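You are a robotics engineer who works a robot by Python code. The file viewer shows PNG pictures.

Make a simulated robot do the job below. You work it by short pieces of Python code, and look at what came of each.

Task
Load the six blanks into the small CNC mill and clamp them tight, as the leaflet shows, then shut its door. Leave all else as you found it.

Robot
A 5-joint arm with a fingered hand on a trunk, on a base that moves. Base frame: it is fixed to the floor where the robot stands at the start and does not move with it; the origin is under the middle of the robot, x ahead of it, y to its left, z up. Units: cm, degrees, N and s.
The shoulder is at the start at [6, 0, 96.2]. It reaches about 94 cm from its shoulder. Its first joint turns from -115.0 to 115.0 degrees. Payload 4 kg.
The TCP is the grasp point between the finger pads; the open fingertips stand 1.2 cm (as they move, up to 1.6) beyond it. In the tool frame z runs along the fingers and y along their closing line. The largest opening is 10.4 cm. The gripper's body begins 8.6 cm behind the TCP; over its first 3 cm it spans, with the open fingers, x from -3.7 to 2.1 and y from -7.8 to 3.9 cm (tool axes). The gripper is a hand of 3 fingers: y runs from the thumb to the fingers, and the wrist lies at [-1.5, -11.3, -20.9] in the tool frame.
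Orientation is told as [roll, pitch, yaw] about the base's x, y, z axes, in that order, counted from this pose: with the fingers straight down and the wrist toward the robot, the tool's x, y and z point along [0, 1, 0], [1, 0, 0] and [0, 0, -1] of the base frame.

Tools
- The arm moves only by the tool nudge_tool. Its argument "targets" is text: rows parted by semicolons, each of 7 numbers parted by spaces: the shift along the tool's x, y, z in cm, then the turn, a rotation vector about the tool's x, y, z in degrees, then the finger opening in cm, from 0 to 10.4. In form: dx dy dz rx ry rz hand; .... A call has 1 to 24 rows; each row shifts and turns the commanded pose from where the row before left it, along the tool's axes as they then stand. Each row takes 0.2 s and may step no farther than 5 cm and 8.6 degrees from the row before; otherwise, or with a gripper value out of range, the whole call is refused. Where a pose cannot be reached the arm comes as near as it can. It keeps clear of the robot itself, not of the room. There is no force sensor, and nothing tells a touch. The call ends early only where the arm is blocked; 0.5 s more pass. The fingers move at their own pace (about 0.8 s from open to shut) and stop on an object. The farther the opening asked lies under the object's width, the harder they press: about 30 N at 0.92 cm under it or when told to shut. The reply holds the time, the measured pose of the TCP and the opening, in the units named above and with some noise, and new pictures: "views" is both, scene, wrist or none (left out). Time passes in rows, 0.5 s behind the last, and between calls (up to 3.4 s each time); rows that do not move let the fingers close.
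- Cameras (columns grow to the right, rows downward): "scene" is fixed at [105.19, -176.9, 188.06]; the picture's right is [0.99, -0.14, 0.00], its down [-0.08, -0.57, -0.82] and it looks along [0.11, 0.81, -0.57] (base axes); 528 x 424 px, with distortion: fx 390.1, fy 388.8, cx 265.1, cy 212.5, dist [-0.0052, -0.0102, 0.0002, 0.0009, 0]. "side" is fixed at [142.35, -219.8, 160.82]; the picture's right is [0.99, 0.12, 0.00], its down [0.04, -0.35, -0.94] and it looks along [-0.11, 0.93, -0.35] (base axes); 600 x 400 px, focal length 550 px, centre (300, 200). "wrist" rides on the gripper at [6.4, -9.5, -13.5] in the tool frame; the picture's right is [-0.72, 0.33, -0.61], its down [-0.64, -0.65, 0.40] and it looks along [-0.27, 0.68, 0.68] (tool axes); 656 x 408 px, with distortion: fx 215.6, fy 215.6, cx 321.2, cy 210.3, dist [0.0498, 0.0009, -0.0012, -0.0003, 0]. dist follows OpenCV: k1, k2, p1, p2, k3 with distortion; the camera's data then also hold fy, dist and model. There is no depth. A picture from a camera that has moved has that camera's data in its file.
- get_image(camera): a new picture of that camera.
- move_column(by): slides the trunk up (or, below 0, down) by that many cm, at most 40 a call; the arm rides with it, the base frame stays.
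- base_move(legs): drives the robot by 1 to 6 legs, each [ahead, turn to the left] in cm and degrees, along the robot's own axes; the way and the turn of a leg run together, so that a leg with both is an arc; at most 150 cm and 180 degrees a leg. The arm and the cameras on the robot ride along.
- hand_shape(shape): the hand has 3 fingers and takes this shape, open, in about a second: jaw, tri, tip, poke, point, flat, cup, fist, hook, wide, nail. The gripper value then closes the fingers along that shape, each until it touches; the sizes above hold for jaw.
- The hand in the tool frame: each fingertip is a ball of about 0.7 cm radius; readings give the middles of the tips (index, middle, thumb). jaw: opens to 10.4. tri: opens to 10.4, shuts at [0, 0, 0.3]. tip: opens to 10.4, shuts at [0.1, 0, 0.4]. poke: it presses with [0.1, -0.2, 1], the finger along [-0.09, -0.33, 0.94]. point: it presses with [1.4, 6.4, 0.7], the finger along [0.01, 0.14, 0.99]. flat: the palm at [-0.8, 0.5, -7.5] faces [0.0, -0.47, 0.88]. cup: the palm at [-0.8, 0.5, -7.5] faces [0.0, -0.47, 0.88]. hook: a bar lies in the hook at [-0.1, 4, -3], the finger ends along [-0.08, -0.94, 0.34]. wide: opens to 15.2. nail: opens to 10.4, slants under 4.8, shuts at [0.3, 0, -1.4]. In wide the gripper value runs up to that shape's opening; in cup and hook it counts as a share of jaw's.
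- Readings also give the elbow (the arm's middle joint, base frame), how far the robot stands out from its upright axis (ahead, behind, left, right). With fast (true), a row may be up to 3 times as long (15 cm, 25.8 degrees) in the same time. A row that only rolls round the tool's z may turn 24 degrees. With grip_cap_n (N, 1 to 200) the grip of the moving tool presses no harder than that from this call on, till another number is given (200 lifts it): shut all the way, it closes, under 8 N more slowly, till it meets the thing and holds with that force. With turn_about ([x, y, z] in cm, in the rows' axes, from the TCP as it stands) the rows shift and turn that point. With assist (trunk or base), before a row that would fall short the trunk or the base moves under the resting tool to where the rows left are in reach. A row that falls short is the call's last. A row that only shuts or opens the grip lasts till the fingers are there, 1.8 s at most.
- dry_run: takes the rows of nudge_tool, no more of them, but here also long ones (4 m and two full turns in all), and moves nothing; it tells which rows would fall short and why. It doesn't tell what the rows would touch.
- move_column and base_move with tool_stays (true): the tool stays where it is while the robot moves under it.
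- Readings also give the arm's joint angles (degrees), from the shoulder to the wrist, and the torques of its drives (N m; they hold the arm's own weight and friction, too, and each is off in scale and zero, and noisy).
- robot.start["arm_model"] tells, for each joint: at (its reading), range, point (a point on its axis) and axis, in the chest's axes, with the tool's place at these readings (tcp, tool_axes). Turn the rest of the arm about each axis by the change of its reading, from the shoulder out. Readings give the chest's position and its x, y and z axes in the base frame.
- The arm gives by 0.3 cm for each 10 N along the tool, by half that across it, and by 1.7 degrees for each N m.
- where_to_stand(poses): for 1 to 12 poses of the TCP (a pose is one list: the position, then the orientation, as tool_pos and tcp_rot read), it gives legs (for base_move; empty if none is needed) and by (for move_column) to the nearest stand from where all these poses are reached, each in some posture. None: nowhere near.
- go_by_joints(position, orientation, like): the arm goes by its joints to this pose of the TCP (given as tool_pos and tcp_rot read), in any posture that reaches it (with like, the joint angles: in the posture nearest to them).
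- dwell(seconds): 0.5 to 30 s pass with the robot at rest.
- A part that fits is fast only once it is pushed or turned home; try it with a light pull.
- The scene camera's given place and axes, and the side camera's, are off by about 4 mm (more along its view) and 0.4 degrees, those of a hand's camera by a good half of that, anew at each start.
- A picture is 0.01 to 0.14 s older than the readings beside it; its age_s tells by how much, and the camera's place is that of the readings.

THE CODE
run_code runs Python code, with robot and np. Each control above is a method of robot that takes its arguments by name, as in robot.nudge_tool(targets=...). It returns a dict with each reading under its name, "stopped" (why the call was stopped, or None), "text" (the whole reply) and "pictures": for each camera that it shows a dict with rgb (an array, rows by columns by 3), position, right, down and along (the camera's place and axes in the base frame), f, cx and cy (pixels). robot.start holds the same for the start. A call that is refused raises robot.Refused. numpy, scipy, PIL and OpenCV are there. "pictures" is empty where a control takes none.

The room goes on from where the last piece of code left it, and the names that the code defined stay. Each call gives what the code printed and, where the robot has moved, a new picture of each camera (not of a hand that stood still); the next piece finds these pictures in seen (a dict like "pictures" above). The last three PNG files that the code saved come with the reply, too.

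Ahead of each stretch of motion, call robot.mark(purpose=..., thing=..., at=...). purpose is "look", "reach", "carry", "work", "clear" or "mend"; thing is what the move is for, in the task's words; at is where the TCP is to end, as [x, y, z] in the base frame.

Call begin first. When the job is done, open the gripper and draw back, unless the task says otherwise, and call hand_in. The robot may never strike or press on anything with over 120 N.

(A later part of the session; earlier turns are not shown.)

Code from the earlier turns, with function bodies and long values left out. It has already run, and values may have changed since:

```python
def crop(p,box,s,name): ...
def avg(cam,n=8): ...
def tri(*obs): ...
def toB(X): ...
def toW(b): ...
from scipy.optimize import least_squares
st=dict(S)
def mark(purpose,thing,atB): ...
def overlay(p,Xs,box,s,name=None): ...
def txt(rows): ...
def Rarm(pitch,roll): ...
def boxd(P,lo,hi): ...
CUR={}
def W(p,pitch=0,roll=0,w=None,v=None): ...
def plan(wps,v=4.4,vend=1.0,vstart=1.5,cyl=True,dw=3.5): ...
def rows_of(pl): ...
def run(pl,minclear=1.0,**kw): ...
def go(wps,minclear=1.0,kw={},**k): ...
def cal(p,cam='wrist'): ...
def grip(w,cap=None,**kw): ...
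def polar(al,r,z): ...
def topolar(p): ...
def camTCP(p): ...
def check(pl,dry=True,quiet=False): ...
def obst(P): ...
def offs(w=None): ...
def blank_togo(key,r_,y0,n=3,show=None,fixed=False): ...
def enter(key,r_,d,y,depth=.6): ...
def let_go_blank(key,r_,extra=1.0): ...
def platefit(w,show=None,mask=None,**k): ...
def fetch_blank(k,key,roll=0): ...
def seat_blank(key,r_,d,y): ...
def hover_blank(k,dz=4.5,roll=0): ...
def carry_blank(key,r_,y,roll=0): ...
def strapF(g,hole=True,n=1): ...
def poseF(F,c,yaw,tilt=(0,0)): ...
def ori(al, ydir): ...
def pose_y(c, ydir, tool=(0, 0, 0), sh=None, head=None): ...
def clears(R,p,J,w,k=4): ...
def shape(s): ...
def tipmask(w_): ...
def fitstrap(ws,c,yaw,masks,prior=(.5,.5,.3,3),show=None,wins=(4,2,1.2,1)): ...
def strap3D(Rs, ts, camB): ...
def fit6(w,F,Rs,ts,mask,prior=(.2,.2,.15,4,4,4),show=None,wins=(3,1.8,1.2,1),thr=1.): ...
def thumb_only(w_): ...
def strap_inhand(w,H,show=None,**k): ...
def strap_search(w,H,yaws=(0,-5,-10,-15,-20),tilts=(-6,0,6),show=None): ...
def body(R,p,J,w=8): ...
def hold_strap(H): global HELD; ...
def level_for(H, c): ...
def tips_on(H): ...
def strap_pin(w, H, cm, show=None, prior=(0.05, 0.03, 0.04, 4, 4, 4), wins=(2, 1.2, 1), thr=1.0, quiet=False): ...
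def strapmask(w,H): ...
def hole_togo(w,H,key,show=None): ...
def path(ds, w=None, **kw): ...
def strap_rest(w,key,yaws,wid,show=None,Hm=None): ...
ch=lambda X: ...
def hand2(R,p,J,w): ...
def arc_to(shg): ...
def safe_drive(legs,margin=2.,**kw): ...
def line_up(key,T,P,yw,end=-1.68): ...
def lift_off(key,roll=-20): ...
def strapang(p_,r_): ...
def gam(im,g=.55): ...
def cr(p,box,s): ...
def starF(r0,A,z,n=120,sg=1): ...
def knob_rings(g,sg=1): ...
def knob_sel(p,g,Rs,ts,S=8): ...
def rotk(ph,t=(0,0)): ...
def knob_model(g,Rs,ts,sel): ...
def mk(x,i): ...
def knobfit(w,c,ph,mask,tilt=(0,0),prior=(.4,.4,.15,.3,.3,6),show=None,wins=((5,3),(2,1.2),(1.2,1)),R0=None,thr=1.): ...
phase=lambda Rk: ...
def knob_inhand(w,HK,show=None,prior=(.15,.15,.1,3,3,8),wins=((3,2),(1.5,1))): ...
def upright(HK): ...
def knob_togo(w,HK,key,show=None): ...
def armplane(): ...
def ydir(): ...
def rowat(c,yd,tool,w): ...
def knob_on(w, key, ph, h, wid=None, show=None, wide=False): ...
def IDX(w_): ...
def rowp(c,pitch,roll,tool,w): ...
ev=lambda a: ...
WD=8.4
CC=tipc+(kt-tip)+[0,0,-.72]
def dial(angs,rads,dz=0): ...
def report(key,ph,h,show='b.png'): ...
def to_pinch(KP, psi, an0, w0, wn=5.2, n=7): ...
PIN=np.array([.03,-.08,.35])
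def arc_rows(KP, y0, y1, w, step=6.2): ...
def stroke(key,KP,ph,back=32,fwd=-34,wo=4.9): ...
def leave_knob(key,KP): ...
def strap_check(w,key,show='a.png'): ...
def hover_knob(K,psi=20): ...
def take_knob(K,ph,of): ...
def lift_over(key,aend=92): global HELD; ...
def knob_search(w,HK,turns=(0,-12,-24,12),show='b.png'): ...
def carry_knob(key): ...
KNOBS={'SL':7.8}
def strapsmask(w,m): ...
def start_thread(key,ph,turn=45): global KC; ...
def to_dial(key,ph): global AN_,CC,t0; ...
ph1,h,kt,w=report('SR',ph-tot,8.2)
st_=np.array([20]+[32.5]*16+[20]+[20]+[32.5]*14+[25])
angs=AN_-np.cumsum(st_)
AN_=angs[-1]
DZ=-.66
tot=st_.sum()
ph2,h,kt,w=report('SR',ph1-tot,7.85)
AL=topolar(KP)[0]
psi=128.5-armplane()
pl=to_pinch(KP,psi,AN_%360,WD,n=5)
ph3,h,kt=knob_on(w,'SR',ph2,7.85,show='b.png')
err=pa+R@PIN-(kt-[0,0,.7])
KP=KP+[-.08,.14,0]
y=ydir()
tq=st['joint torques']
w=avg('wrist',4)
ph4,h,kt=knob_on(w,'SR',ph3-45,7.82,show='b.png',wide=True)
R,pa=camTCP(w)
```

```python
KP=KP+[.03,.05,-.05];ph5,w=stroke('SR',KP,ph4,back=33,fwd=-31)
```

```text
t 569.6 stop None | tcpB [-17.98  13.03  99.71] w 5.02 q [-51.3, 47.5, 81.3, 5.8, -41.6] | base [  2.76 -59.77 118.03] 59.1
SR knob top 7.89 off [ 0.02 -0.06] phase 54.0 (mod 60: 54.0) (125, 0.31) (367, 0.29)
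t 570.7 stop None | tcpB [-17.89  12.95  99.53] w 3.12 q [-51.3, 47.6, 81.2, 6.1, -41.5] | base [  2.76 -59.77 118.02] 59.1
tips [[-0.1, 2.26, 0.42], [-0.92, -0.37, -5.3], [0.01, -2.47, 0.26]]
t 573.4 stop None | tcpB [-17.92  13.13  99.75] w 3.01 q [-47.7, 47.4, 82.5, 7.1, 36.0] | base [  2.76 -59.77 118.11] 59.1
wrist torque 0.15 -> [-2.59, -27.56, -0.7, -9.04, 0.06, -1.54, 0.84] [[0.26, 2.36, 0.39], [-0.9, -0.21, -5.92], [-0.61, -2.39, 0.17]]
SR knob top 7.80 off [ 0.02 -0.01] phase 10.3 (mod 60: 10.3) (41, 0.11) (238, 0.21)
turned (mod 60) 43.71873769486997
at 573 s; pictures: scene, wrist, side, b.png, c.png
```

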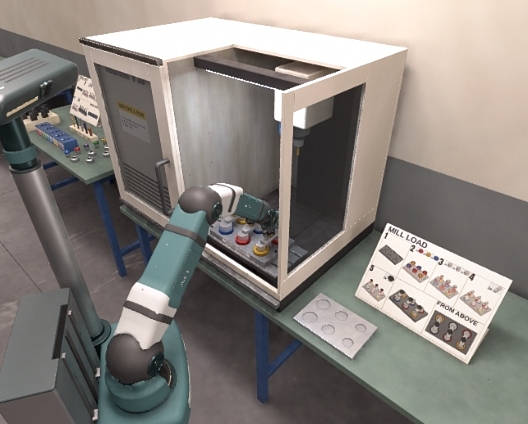

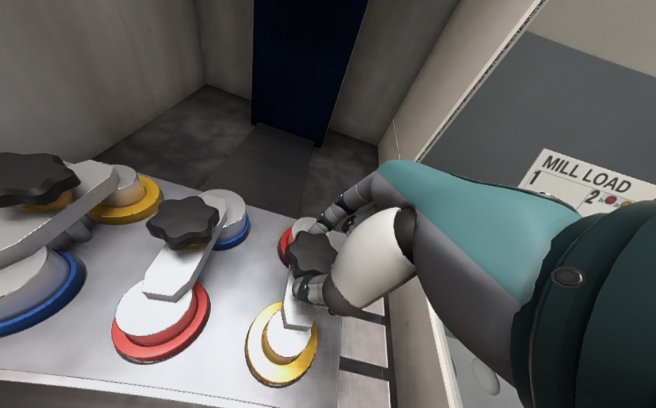

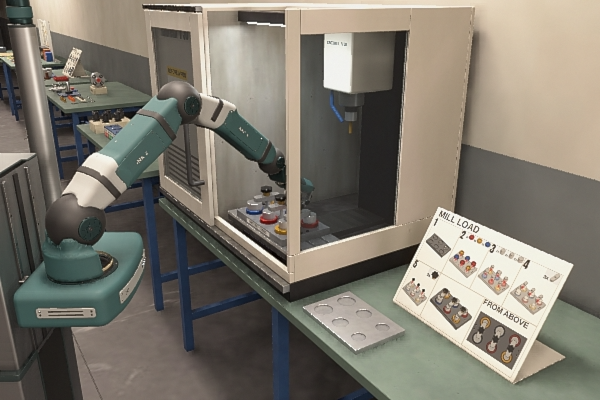

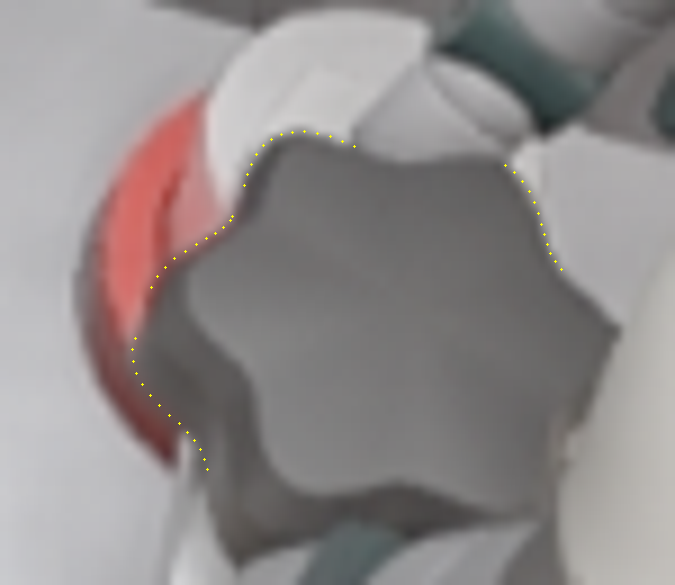

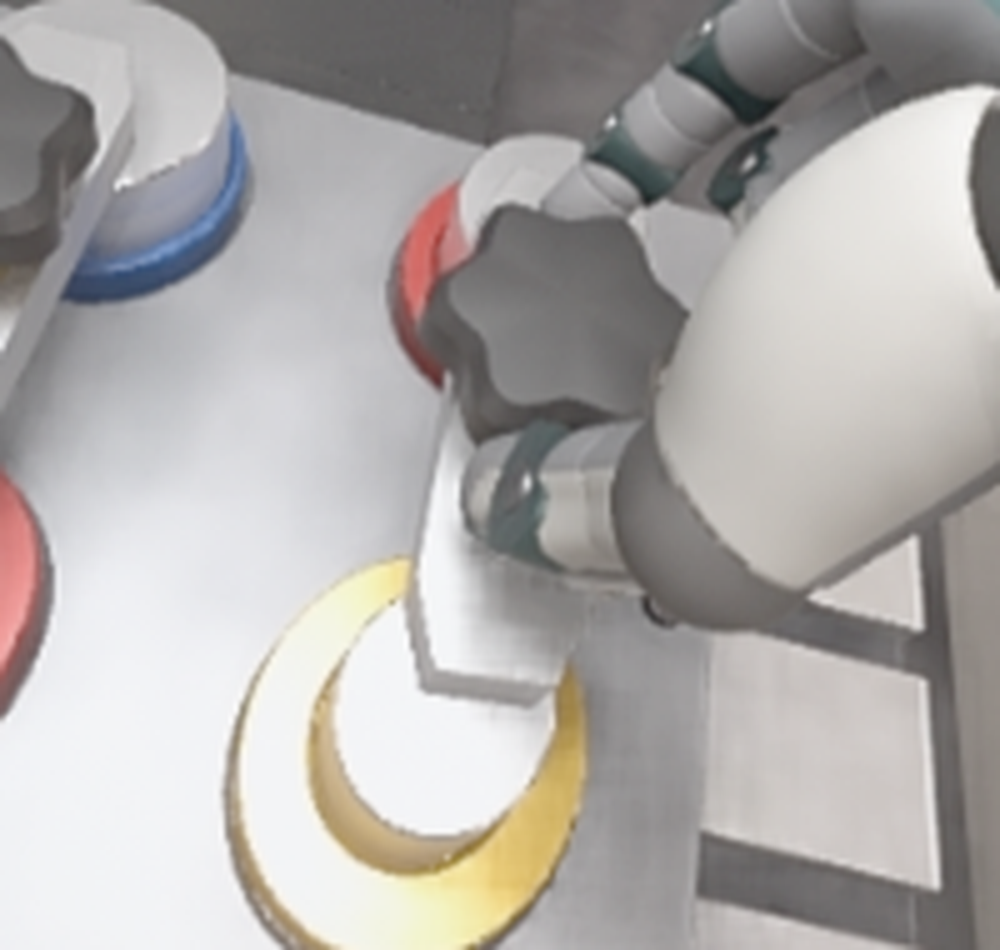

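```python
run(arc_rows(KP,AL-31,AL-37.5,2.2),minclear=1);print(st['joint torques'],st['fingertips'])
w=avg('wrist',4);ph6,h,kt=knob_on(w,'SR',ph5-3,7.8,show='b.png');print('turned',ph5-ph6)
```

```text
t 574.3 stop None | tcpB [-17.97  13.05  99.87] w 2.9 q [-47.5, 46.5, 87.1, -0.7, 44.4] | base [  2.76 -59.77 118.12] 59.1
[-3.13, -25.69, -0.9, -8.05, 0.06, -1.07, 0.92] [[-0.12, 2.39, 0.35], [-0.9, -0.21, -5.92], [-0.5, -2.52, 0.21]]
SR knob top 7.80 off [ 0. -0.] phase 0.4 (mod 60: 0.4) (45, 0.1) (188, 0.21)
turned 9.901064186249682
at 574 s; pictures: scene, wrist, side, b.png
```

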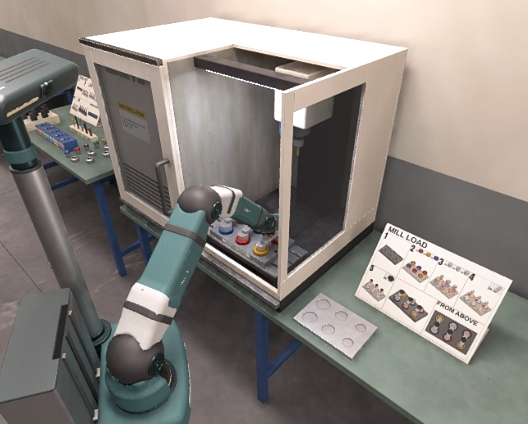

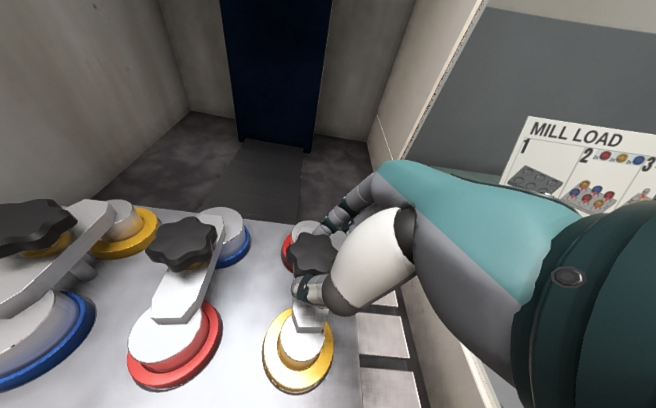

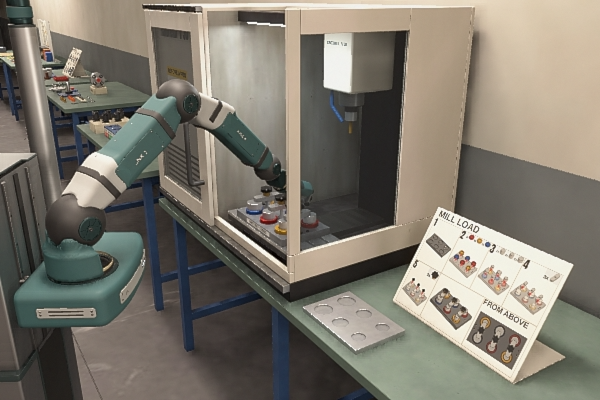

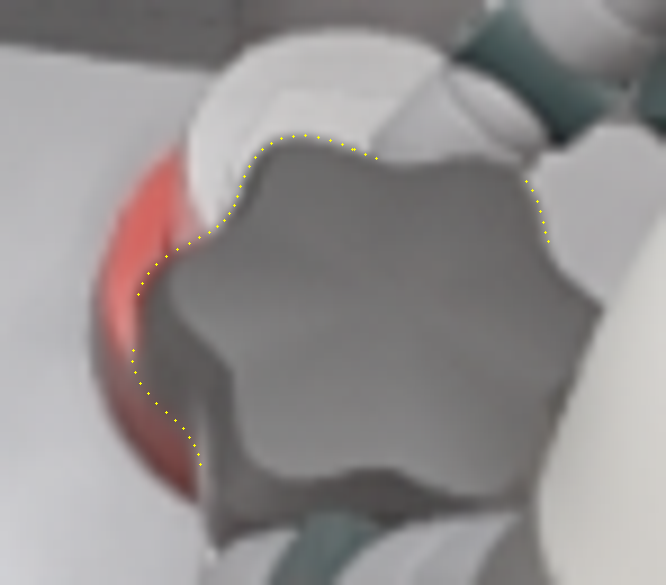

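```python
for psi in (-37.5,-41,-44,-47,37,41,44):
    k=rowat(KP,AL+psi,PIN,2.9);S_=body(k['R'],k['p'],k['J'],2.9)
    low=min((s[0][2]-s[1]-92.45,s[2]) for s in S_ if s[2] not in('finger','thumb'))
    print(psi,k['q'].round(),'tilt %.0f'%np.degrees(np.arccos(-k['R'][2,2])),clears(k['R'],k['p'],k['J'],2.9,2),low)
```

```text
-37.5 [-47.  47.  87.  -1.  45.] tilt 31 [(('right wall', 'fore'), 3.4), (('right wall', 'wrist'), 3.4)] (np.float64(11.596961177256944), 'palm')
-41 [-47.  47.  90.  -6.  50.] tilt 36 [(('right wall', 'fore'), 3.3), (('right wall', 'wrist'), 3.3)] (np.float64(11.196781324392532), 'palm')
-44 [-47.  47.  92. -12.  55.] tilt 41 [(('right wall', 'fore'), 3.4), (('right wall', 'wrist'), 3.4)] (np.float64(10.755238962387523), 'palm')
-47 [-47.  47.  95. -18.  60.] tilt 46 [(('right wall', 'wrist'), 3.4), (('right wall', 'fore'), 3.6)] (np.float64(10.17906183588218), 'palm')
37 [-52.  47.  84.   1. -47.] tilt 33 [(('right wall', 'fore'), 7.5), (('right wall', 'wrist'), 7.9)] (np.float64(11.935135136149015), 'palm')
41 [-52.  47.  87.  -5. -53.] tilt 38 [(('right wall', 'fore'), 7.8), (('right wall', 'wrist'), 7.9)] (np.float64(11.518276466811628), 'palm')
44 [-52.  46.  90. -10. -57.] tilt 43 [(('right wall', 'fore'), 8.0), (('right wall', 'wrist'), 8.0)] (np.float64(11.05305694731372), 'cam')
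at 574 s; pictures: none, as the robot has not moved
```

```python
run(arc_rows(KP,AL-37.5,AL-45,2.2),minclear=1);print(st['joint torques'],st['fingertips'])
w=avg('wrist',4);ph7,h,kt=knob_on(w,'SR',ph6-4,7.8,show='b.png');print('turned',ph6-ph7)
```

```text
t 575.4 stop None | tcpB [-18.26  13.22  99.87] w 3.07 q [-47.3, 46.4, 93.1, -13.8, 56.5] | base [  2.76 -59.78 117.96] 59.2
[6.34, -21.56, -0.74, -3.41, 0.05, 0.14, 0.01] [[0.23, 2.28, 0.42], [-0.9, -0.21, -5.92], [0.4, -2.38, 0.33]]
SR knob top 7.76 off [-0.01 -0.01] phase -4.6 (mod 60: 55.4) (45, 0.1) (137, 0.19)
turned 4.939068452177207
at 575 s; pictures: scene, wrist, side, b.png
```

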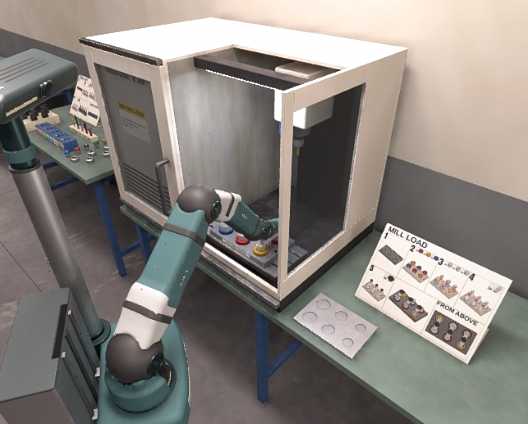

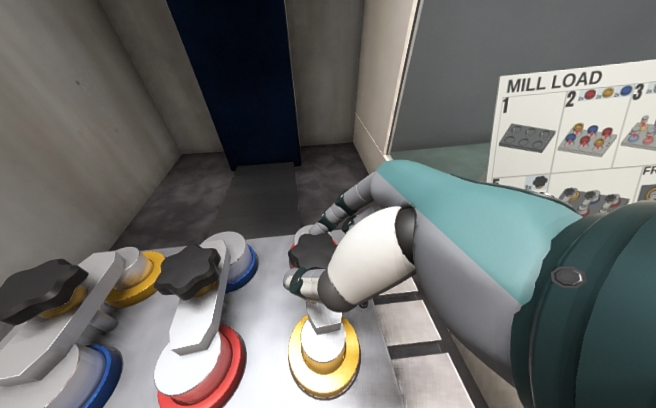

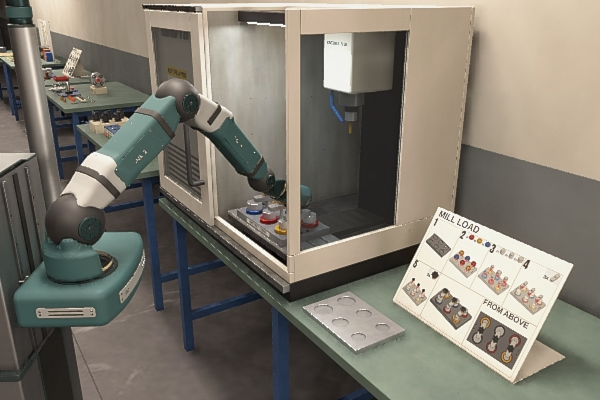

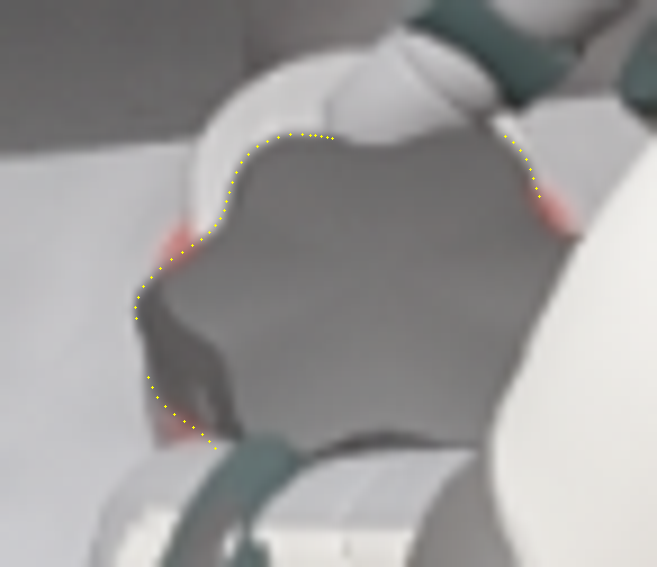

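```python
y=ydir();mark('clear','star knob',KP+[0,0,6])
run([rowat(KP,y+2.5,PIN,4.2),rowat(KP+[0,0,.1],y+6,PIN,5.2),rowat(KP+[0,0,.8],y+9,PIN,5.4)],minclear=1)
a,r=topolar(CUR['p']);go([W(CUR['p']+[0,0,2.2],CUR['pitch']*.7,CUR['roll']*.75),W(polar(a+3,r-7,107),-4,12)],vstart=1.5,vend=2.5)
w=avg('wrist',6);KNOBS['SR']=7.8;crop(w,(130,120,400,408),4,'c.png');strap_check(w,'SR')
for k in ('SL','SM','SR'): knob_on(w,k,{'SL':0,'SM':39,'SR':55}[k],7.8,wide=True)
```

```text
t 576.6 stop None | tcpB [-17.65  13.13 100.69] w 5.4 q [-47.2, 45.8, 86.1, 2.2, 42.8] | base [  2.76 -59.77 118.01] 59.1
t 578.3 stop None | tcpB [-18.34   5.47 107.02] w 5.4 q [-50.9, 31.5, 95.2, 12.1, 12.0] | base [  2.76 -59.77 118.  ] 59.1
SR strap yaw 94.2 [0.08 0.03 5.09] (45, 0.07)
SL knob top 7.91 off [-0.02 -0.02] phase -29.7 (mod 60: 30.3) (145, 0.21) (351, 0.2)
SM knob top 7.88 off [-0.01 -0.01] phase 37.9 (mod 60: 37.9) (178, 0.2) (351, 0.2)
SR knob top 7.83 off [0.03 0.01] phase 56.1 (mod 60: 56.1) (133, 0.11) (351, 0.2)
at 578 s; pictures: scene, wrist, side, c.png, a.png
```

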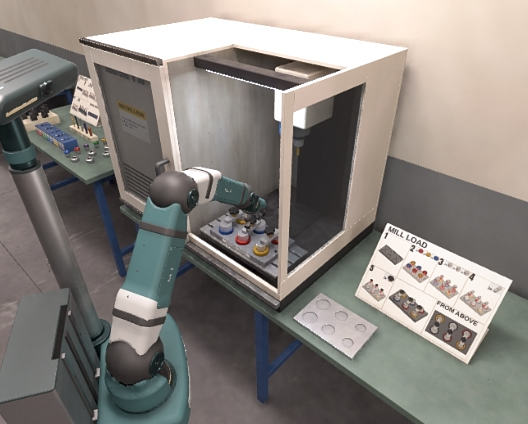

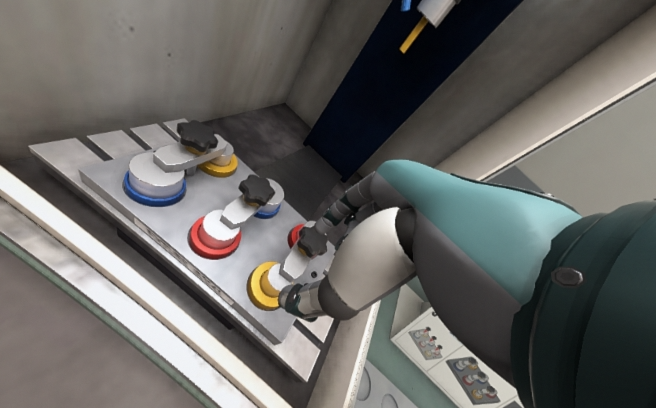

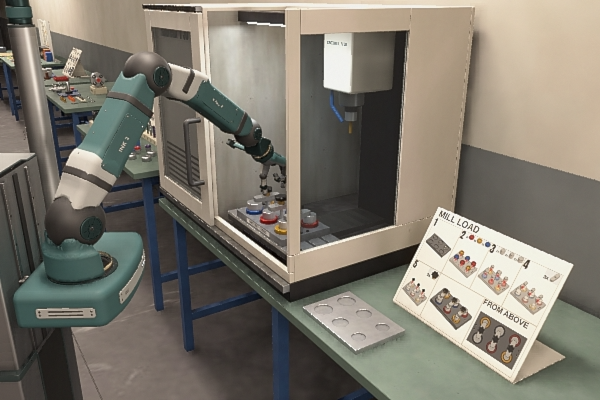

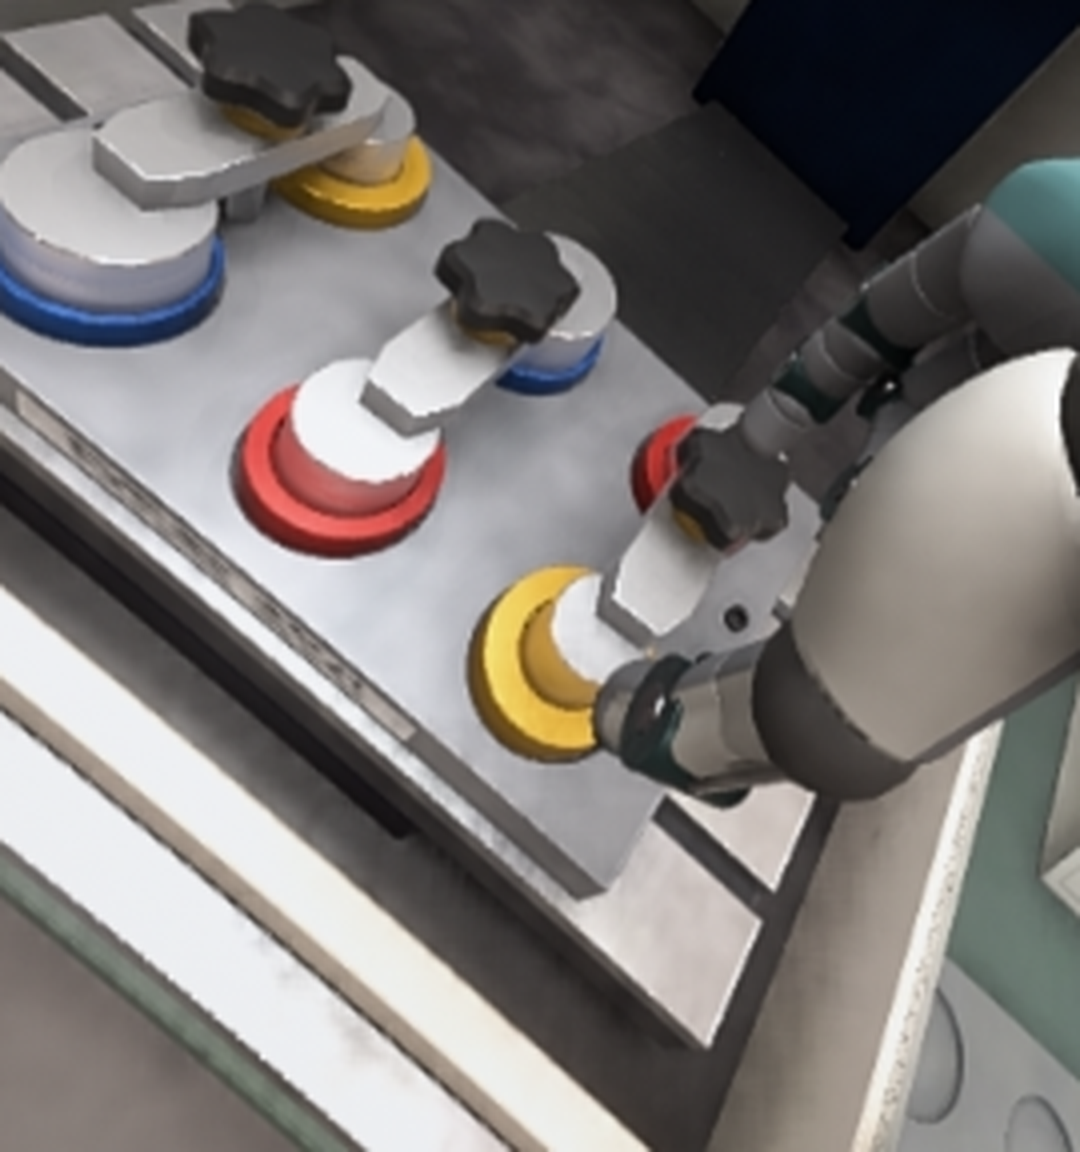

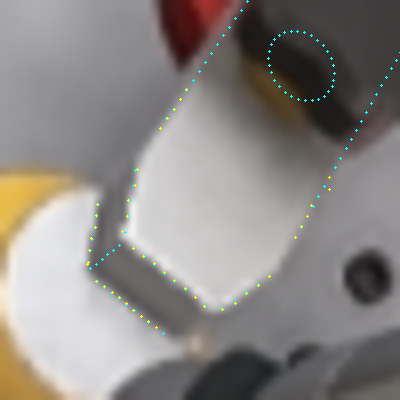

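```python
sd=avg('side',6);sc0=robot.start['pictures']['scene'];print(robot.start['pictures'].keys())
pts=np.array([toW([-55,-7.1,z]) for z in (100,111,122)]+[toW([-52,-2.6,z]) for z in (88,120,155)])
overlay(cal(sd),pts,(140,90,310,300),5,'a.png');overlay(cal(sc0),pts,(130,130,300,320),5,'b.png')
```

```text
dict_keys(['scene', 'wrist', 'side'])
at 578 s; pictures: a.png, b.png
```

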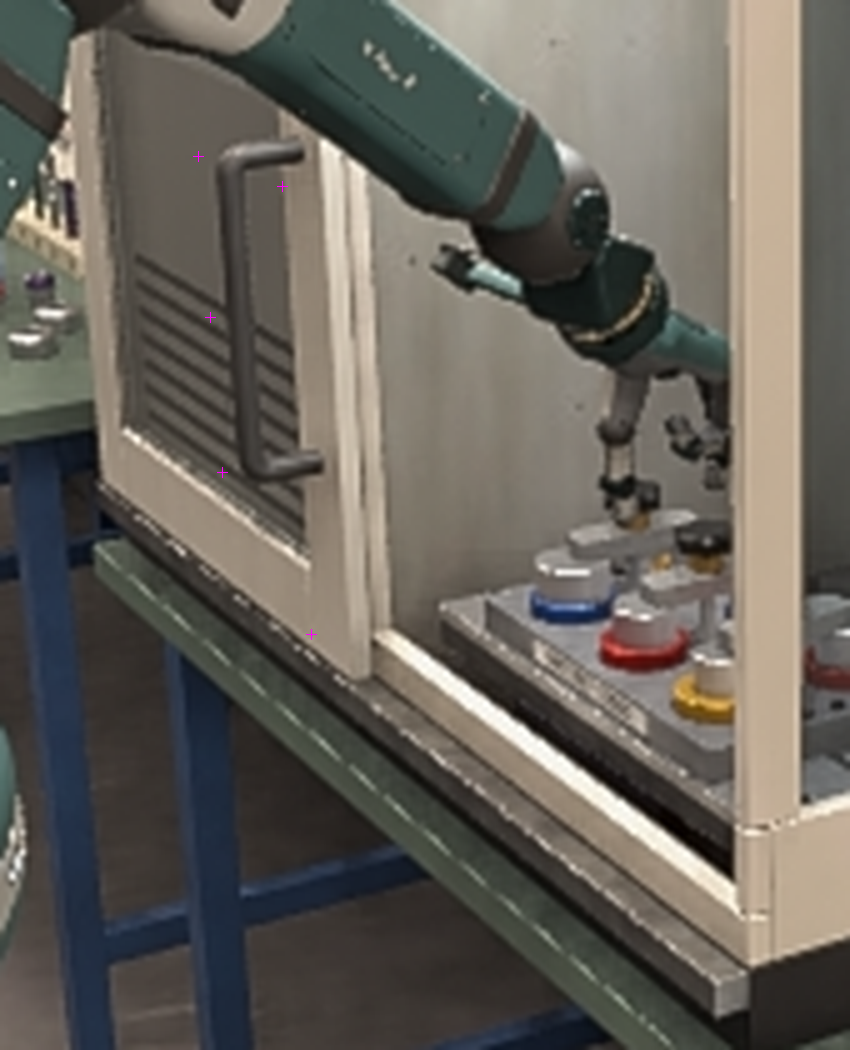

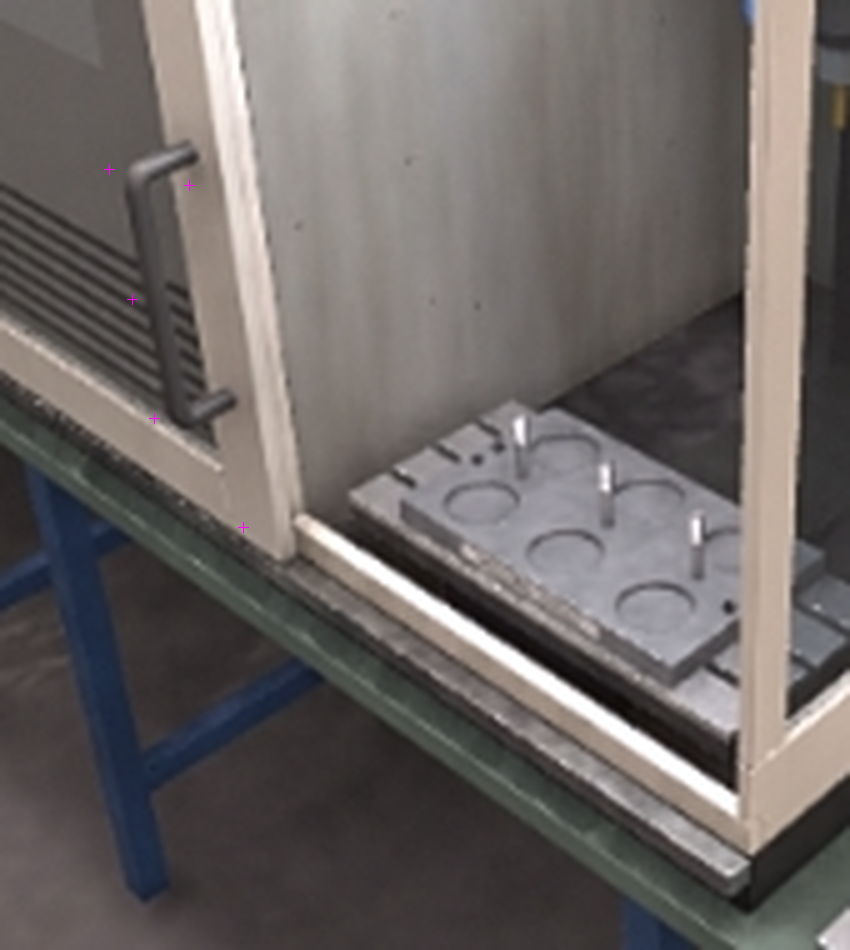

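```python
cs,cc=cal(sd,'side'),cal(sc0,'scene')
for nm,a,b in [('top corner',(185.9,121.5),(156.7,164.7)),('bottom corner',(189.9,183.5),(165.7,212.9)),('top foot',(199.5,119.5),(167.9,160.3)),('bottom foot',(203.5,181.7),(175.5,209.3)),('door corner',(211.5,225.3),(186.0,241.7)),('rail end',(282.7,285.5),(275.0,305.0))]:
    X,e=tri((cs,a),(cc,b));print(nm,toB(X),round(e,2))
overlay(cs,pts,(140,90,310,300),5,'a.png');overlay(cc,pts,(130,130,300,320),5,'b.png')
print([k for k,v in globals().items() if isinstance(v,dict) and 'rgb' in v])
```

```text
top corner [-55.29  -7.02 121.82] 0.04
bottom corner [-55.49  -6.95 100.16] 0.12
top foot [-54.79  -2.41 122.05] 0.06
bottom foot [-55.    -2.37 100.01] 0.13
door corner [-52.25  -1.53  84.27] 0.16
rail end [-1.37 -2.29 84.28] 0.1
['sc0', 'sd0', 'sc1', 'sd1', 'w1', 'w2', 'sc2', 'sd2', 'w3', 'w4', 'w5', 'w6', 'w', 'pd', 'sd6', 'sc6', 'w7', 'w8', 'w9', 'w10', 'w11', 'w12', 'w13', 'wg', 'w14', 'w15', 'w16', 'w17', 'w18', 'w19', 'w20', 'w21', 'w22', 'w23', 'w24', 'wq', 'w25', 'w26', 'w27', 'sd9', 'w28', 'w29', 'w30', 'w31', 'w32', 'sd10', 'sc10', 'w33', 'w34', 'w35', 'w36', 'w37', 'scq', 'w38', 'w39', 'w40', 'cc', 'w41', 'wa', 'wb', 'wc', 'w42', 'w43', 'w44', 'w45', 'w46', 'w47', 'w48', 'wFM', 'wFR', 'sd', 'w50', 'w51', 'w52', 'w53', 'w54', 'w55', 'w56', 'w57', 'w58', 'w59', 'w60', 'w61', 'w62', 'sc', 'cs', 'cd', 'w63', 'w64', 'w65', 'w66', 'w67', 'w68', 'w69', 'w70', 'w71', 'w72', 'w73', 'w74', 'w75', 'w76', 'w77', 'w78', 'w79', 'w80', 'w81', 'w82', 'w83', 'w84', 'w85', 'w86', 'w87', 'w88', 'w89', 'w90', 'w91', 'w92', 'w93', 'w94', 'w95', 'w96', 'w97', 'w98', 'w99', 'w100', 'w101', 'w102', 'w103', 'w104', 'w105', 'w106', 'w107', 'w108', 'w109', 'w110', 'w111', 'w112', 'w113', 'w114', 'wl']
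at 578 s; pictures: a.png, b.png
```

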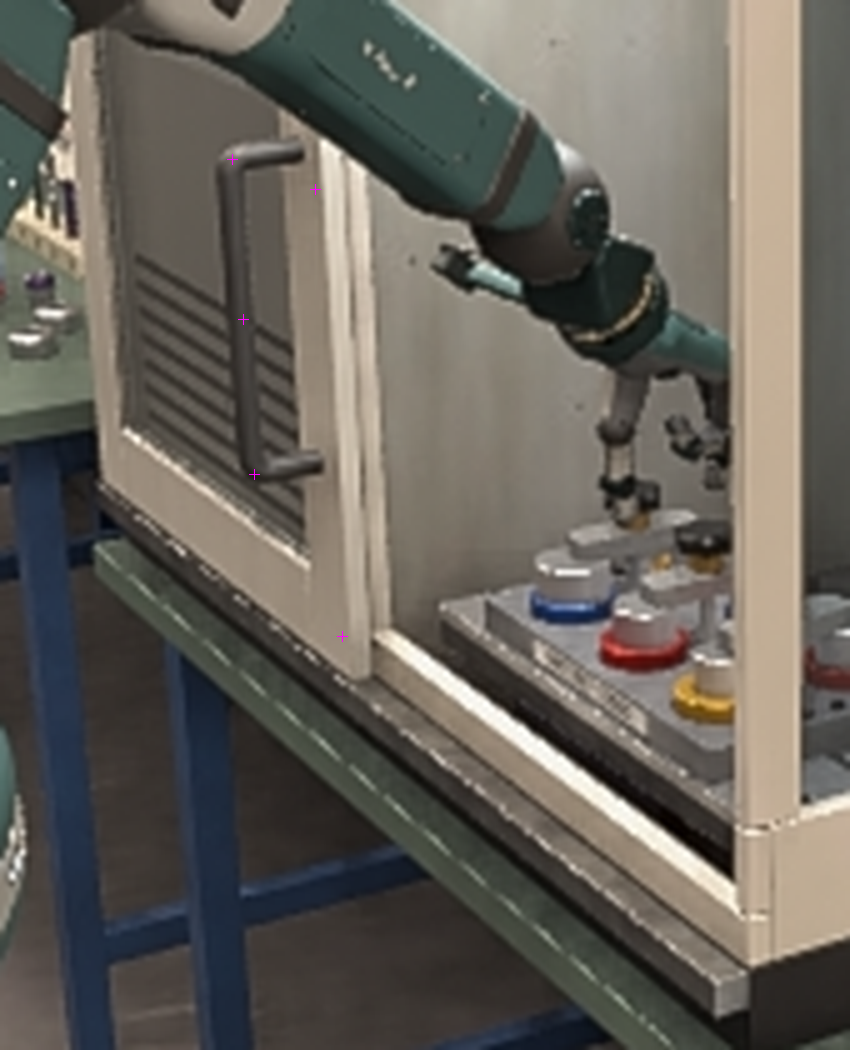

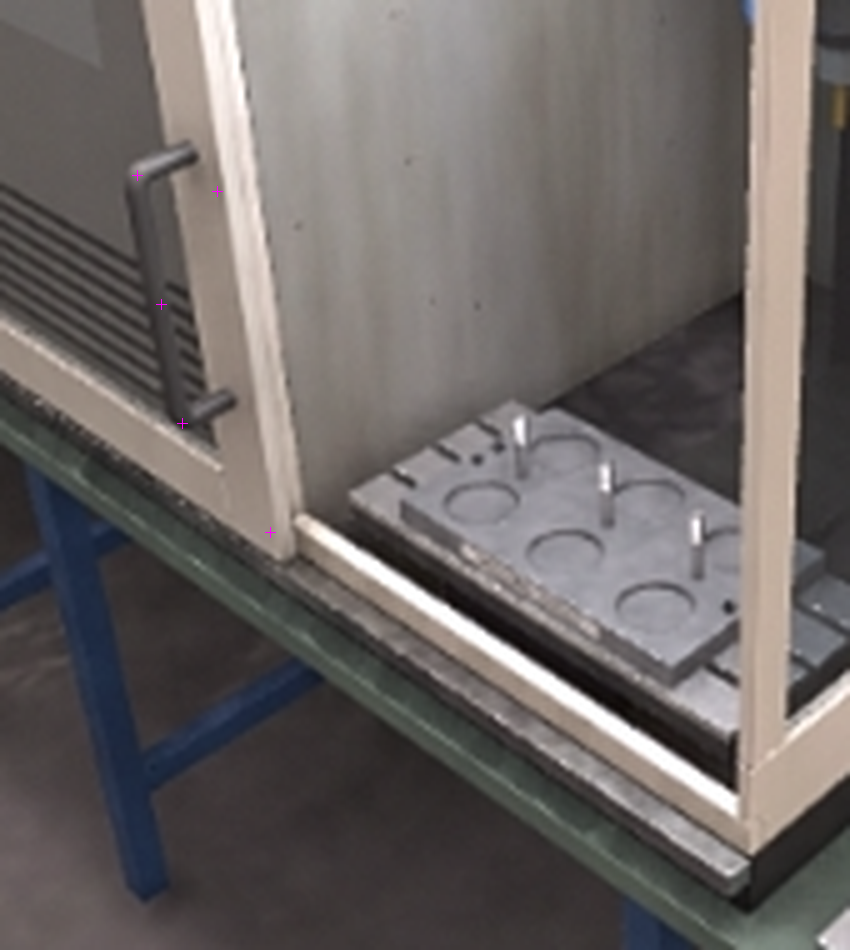

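```python
HU,HV=-55.2,-7.0;DOOR=[0.]
_obst0=obst
def obst(P):
    o=_obst0(P);s=DOOR[0]
    o['left wall']=boxd(P,[-107,-.2,78],[-52,65,158]);o['door']=boxd(P,[-104+s,-2.2,84],[-52+s,0,158])
    hd=lambda a,b:boxd(P,a,b)-.9
    o['handle']=np.minimum(hd([HU+s,HV,100],[HU+s,HV,122]),np.minimum(hd([HU+s,HV,100],[HU+s,-2,100]),hd([HU+s,HV,122],[HU+s,-2,122])))
    return o
pi_d,ro_d=least_squares(lambda x:Rarm(*x)[:2,0],[-53,-90]).x;print(pi_d,ro_d,Rarm(pi_d,ro_d).round(2))
BAR=np.array([-.15,0,-.5])
for z in (105.5,108):
  for s in (0,15,30,40,51):
    DOOR[0]=s;k=rowp(np.array([HU+s,HV,z]),pi_d,ro_d,BAR,1.8);zz=k['R'][:,2]
    print(z,s,k['q'].round(),'tool z heads %.0f'%np.degrees(np.arctan2(zz[1],zz[0])),clears(k['R'],k['p'],k['J'],1.8,4))
DOOR[0]=0
```

```text
-53.0 -90.0 [[-0.   0.6  0.8]
 [ 0.   0.8 -0.6]
 [-1.   0.  -0. ]]
105.5 0 [-85.  57.  87. -54. -90.] tool z heads 108 [(('handle', 'thumb'), 0.0), (('handle', 'finger'), 0.0), (('door', 'thumb'), 2.6), (('door', 'finger'), 3.5)]
105.5 15 [-78.  46. 113. -69. -90.] tool z heads 100 [(('handle', 'thumb'), 0.0), (('handle', 'finger'), 0.0), (('door', 'thumb'), 2.7), (('door', 'finger'), 3.3)]
105.5 30 [-67.  41. 131. -82. -90.] tool z heads 90 [(('handle', 'thumb'), 0.0), (('handle', 'finger'), 0.0), (('door', 'finger'), 3.0), (('door', 'thumb'), 3.0)]
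105.5 40 [-58.  39. 140. -88. -90.] tool z heads 81 [(('handle', 'thumb'), 0.0), (('handle', 'finger'), 0.0), (('door', 'finger'), 2.8), (('door', 'thumb'), 3.3)]
105.5 51 [-47.  38. 145. -94. -90.] tool z heads 69 [(('handle', 'thumb'), 0.0), (('handle', 'finger'), 0.0), (('door', 'finger'), 2.5), (('door', 'thumb'), 3.6)]
108 0 [-85.  54.  88. -52. -90.] tool z heads 108 [(('handle', 'thumb'), 0.0), (('handle', 'finger'), 0.0), (('door', 'thumb'), 2.6), (('door', 'finger'), 3.5)]
108 15 [-78.  43. 114. -67. -90.] tool z heads 100 [(('handle', 'thumb'), 0.0), (('handle', 'finger'), 0.0), (('door', 'thumb'), 2.7), (('door', 'finger'), 3.3)]
108 30 [-67.  36. 133. -78. -90.] tool z heads 90 [(('handle', 'thumb'), 0.0), (('handle', 'finger'), 0.0), (('door', 'finger'), 3.0), (('door', 'thumb'), 3.0)]
108 40 [-58.  33. 141. -85. -90.] tool z heads 81 [(('handle', 'thumb'), 0.0), (('handle', 'finger'), 0.0), (('door', 'finger'), 2.8), (('door', 'thumb'), 3.3)]
108 51 [-47.  32. 147. -89. -90.] tool z heads 69 [(('handle', 'thumb'), 0.0), (('handle', 'finger'), 0.0), (('door', 'finger'), 2.5), (('door', 'thumb'), 3.6)]
at 578 s; pictures: none, as the robot has not moved
```

```python
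ZD=105.3;kg=rowp(np.array([HU,HV,ZD]),pi_d,ro_d,BAR,6.5);pre=kg['p']-6.5*kg['R'][:,2];a_,r_=topolar(pre);print(pre,a_,r_)
w_save=CUR['w'];CUR['w']=10.4
pl=plan([W(polar(117,55,108),-17,-15,w=9),W(polar(129,55,107),-40,-58,w=7.5),W(pre-3*kg['R'][:,2]+[1.5,0,0],-52,-86,w=6.5),W(pre,pi_d,ro_d,w=6.5,v=2.5)],vstart=1.5,vend=1);print(check(pl))
for k in pl[::2]: print(k['p'].round(),k['q'].round(),clears(k['R'],k['p'],k['J'],k['w'],2))
CUR['w']=w_save
sl=[rowp(np.array([HU+s,HV,ZD]),pi_d,ro_d,BAR,1.) for s in (0,10,20,30,40,46,51.5)]
print(robot.dry_run(targets=txt(rows_of(pl[3::4]+[pl[-1]]+sl)))['text'][:500])
```

```text
[-53.39 -12.72 105.15] 144.88738837929284 72.73019808684876
21 rows; q [-89.  15. 100. -67. -90.] [-52.  52. 136.   9.   9.] ok clear 4.9 ('handle', 'thumb', 20) every row is in reach
(True, np.float64(4.8648605441581845))
[-18.   4. 107.] [-52.  29. 100.   9.   9.] [(('right wall', 'wrist'), 7.9), (('right wall', 'fore'), 8.3)]
[-18.  -2. 108.] [-54.  20. 115.  -3.  -2.] [(('right wall', 'wrist'), 10.6), (('right wall', 'palm'), 12.0)]
[-19.  -5. 108.] [-57.  15. 124. -13. -14.] [(('right wall', 'wrist'), 14.1), (('right wall', 'thumb'), 15.1)]
[-21.  -7. 108.] [-60.  16. 128. -23. -25.] [(('right wall', 'thumb'), 16.4), (('right wall', 'wrist'), 16.9)]
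[-23.  -8. 108.] [-64.  17. 132. -35. -36.] [(('right wall', 'thumb'), 18.3), (('sill', 'thumb'), 18.5)]
[-26. -10. 107.] [-68.  20. 135. -47. -48.] [(('sill', 'thumb'), 18.6), (('sill', 'finger'), 20.4)]
[-29. -12. 107.] [-73.  25. 136. -58. -59.] [(('sill', 'thumb'), 19.2), (('door', 'finger'), 20.1)]
[-36. -15. 106.] [-80.  32. 132. -66. -70.] [(('handle', 'finger'), 15.5), (('door', 'finger'), 16.5)]
[-44. -16. 106.] [-86.  40. 121. -67. -78.] [(('handle', 'finger'), 10.5), (('door', 'finger'), 14.3)]
[-51. -16. 105.] [-89.  48. 108. -65. -86.] [(('handle', 'finger'), 7.8), (('handle', 'thumb'), 8.5)]
[-53. -13. 105.] [-88.  52. 100. -62. -90.] [(('handle', 'thumb'), 4.9), (('handle', 'finger'), 5.2)]
every row is in reach
fingertips at the last pose, as now bent (base frame): [[115.5, -82.3, 105.3], [111.7, -87.5, 106.2], [117.5, -88.9, 105.3]]
at 578 s; pictures: scene, wrist, side
```

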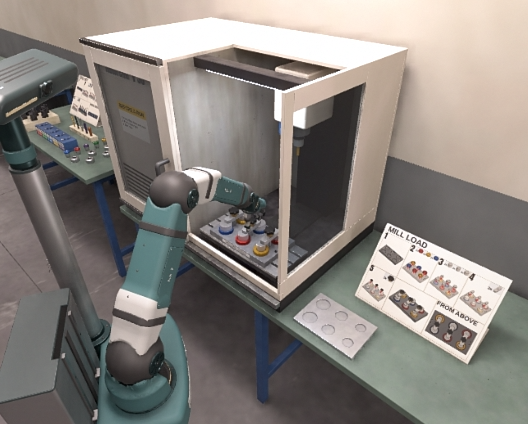

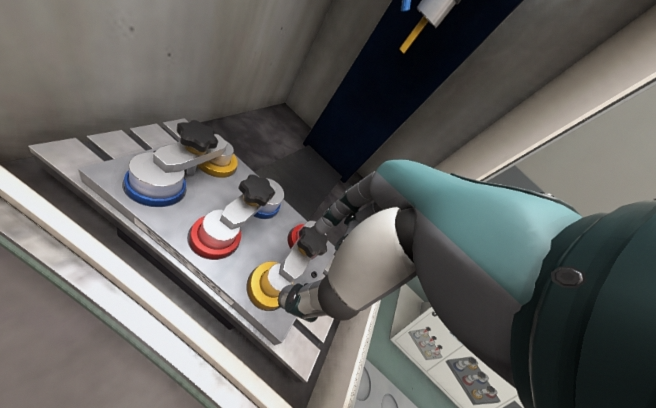

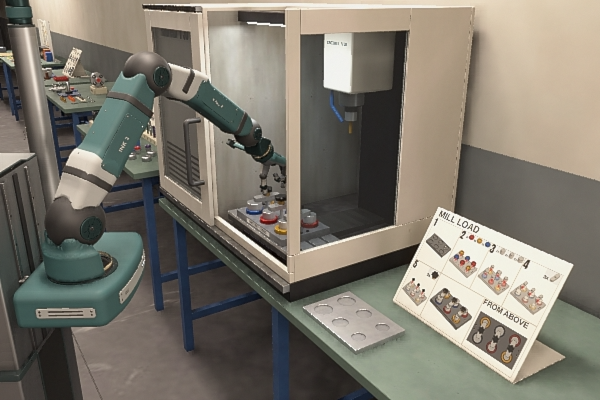

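```python
mark('reach','door handle',kg['p']);shape('jaw')
pl=plan([W(polar(117,55,108),-17,-15,w=9),W(polar(129,55,107),-40,-58,w=7.5),W(pre-3*kg['R'][:,2]+[1.5,0,0],-52,-86,w=6.5),W(pre,pi_d,ro_d,w=6.5,v=2.5)],vstart=1.5,vend=1)
run(pl,minclear=3)
w=avg('wrist',5);hp=np.array([toW([HU,HV,z]) for z in np.arange(100,122.1,2)]);overlay(cal(w),hp,(0,0,656,408),2,'a.png');print(offs(w),st['joint torques'])
```

```text
t 579.2 stop None | tcpB [-18.36   5.46 107.02] w 9.68 q [-50.9, 31.5, 95.0, 12.4, 12.2] | base [  2.76 -59.77 118.01] 59.1
jaw [[0.5, 5.68, 0.28], [-1.17, 5.48, 0.39], [0.03, -5.93, 0.16]] 9.68
t 583.9 stop None | tcpB [-53.43 -12.61 105.07] w 6.49 q [-88.3, 52.0, 99.7, -61.9, -90.1] | base [  2.76 -59.77 118.01] 59.1
[-0.08  0.04 -0.05] [-0.63, -24.67, -0.86, -5.09, 0.06, -1.1, 0.14]
at 584 s; pictures: scene, wrist, side, a.png
```

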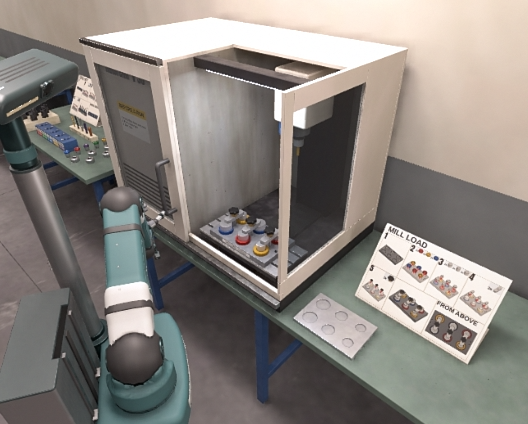

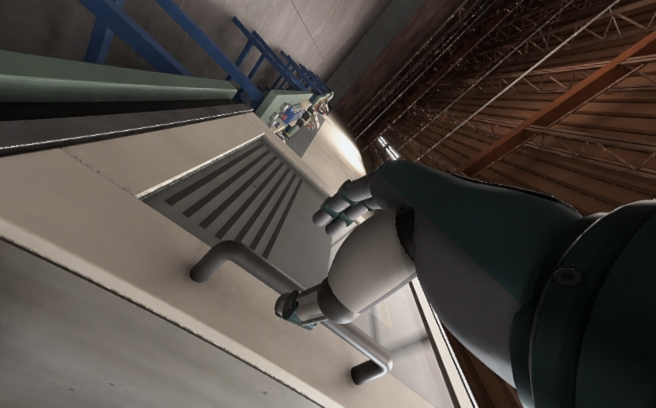

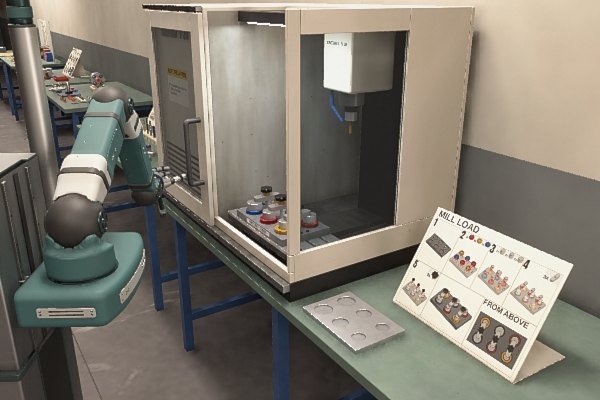

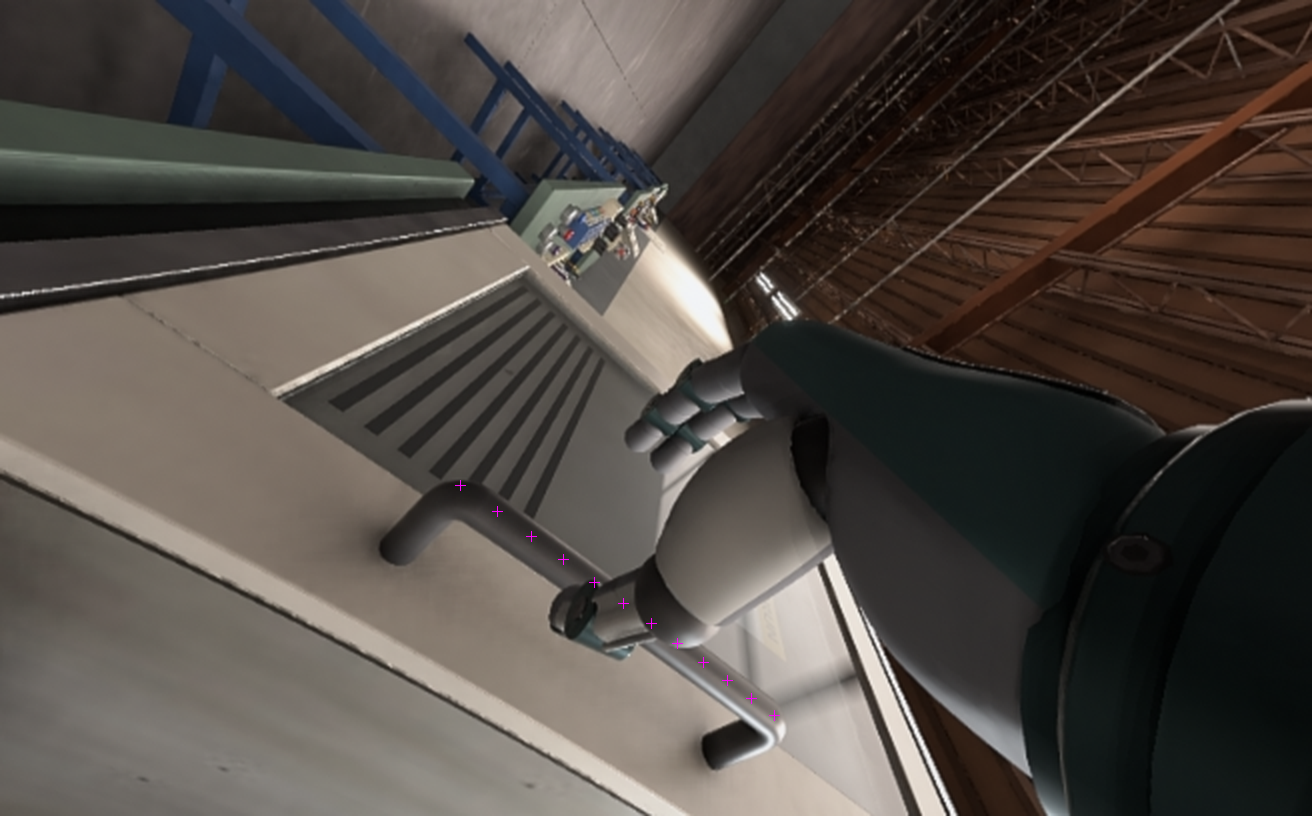

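```python
cw=cal(w)
pb,e1=tri((cw,(229.5,246.5)),(cs,(189.9,183.5)),(cc,(165.7,212.9)));pt,e2=tri((cw,(387,365)),(cs,(185.9,121.5)),(cc,(156.7,164.7)));print(toB(pb),e1,toB(pt),e2)
H=(toB(pb)+toB(pt))/2;assert np.hypot(H[0]-HU,H[1]-HV)<.8;HU,HV=H[:2]
kg=rowp(np.array([HU,HV,ZD]),pi_d,ro_d,BAR,4.6);mark('reach','door handle',kg['p'])
go([W(kg['p']-2*kg['R'][:,2],pi_d,ro_d,w=6,v=2.4),W(kg['p'],pi_d,ro_d,w=4.6,v=1.6)],vstart=1,vend=.6,minclear=.8,cyl=False)
tq0=np.array(st['joint torques']);grip(.6,30);w=avg('wrist',4);crop(gam(w['rgb']),(170,150,430,380),4,'a.png');print(np.array(st['joint torques'])-tq0,offs(w))
```

```text
[-55.03  -7.05 100.32] 0.2323038299877702 [-54.58  -7.18 122.03] 0.3183857909974767
t 585.1 stop None | tcpB [-54.97  -6.47 105.16] w 4.41 q [-85.1, 56.8, 87.8, -54.8, -90.2] | base [  2.76 -59.77 118.01] 59.1
t 586.4 stop None | tcpB [-54.82  -6.29 105.31] w 1.3 q [-85.0, 56.9, 87.6, -54.7, -90.2] | base [  2.76 -59.77 117.96] 59.1
tips [[0.55, 0.84, 0.14], [-1.04, 0.92, 0.3], [0.08, -1.14, 0.16]]
[-4.11  1.61  0.09  0.35  0.03  0.18  0.03] [0.06 0.29 0.18]
at 586 s; pictures: scene, wrist, side, a.png
```

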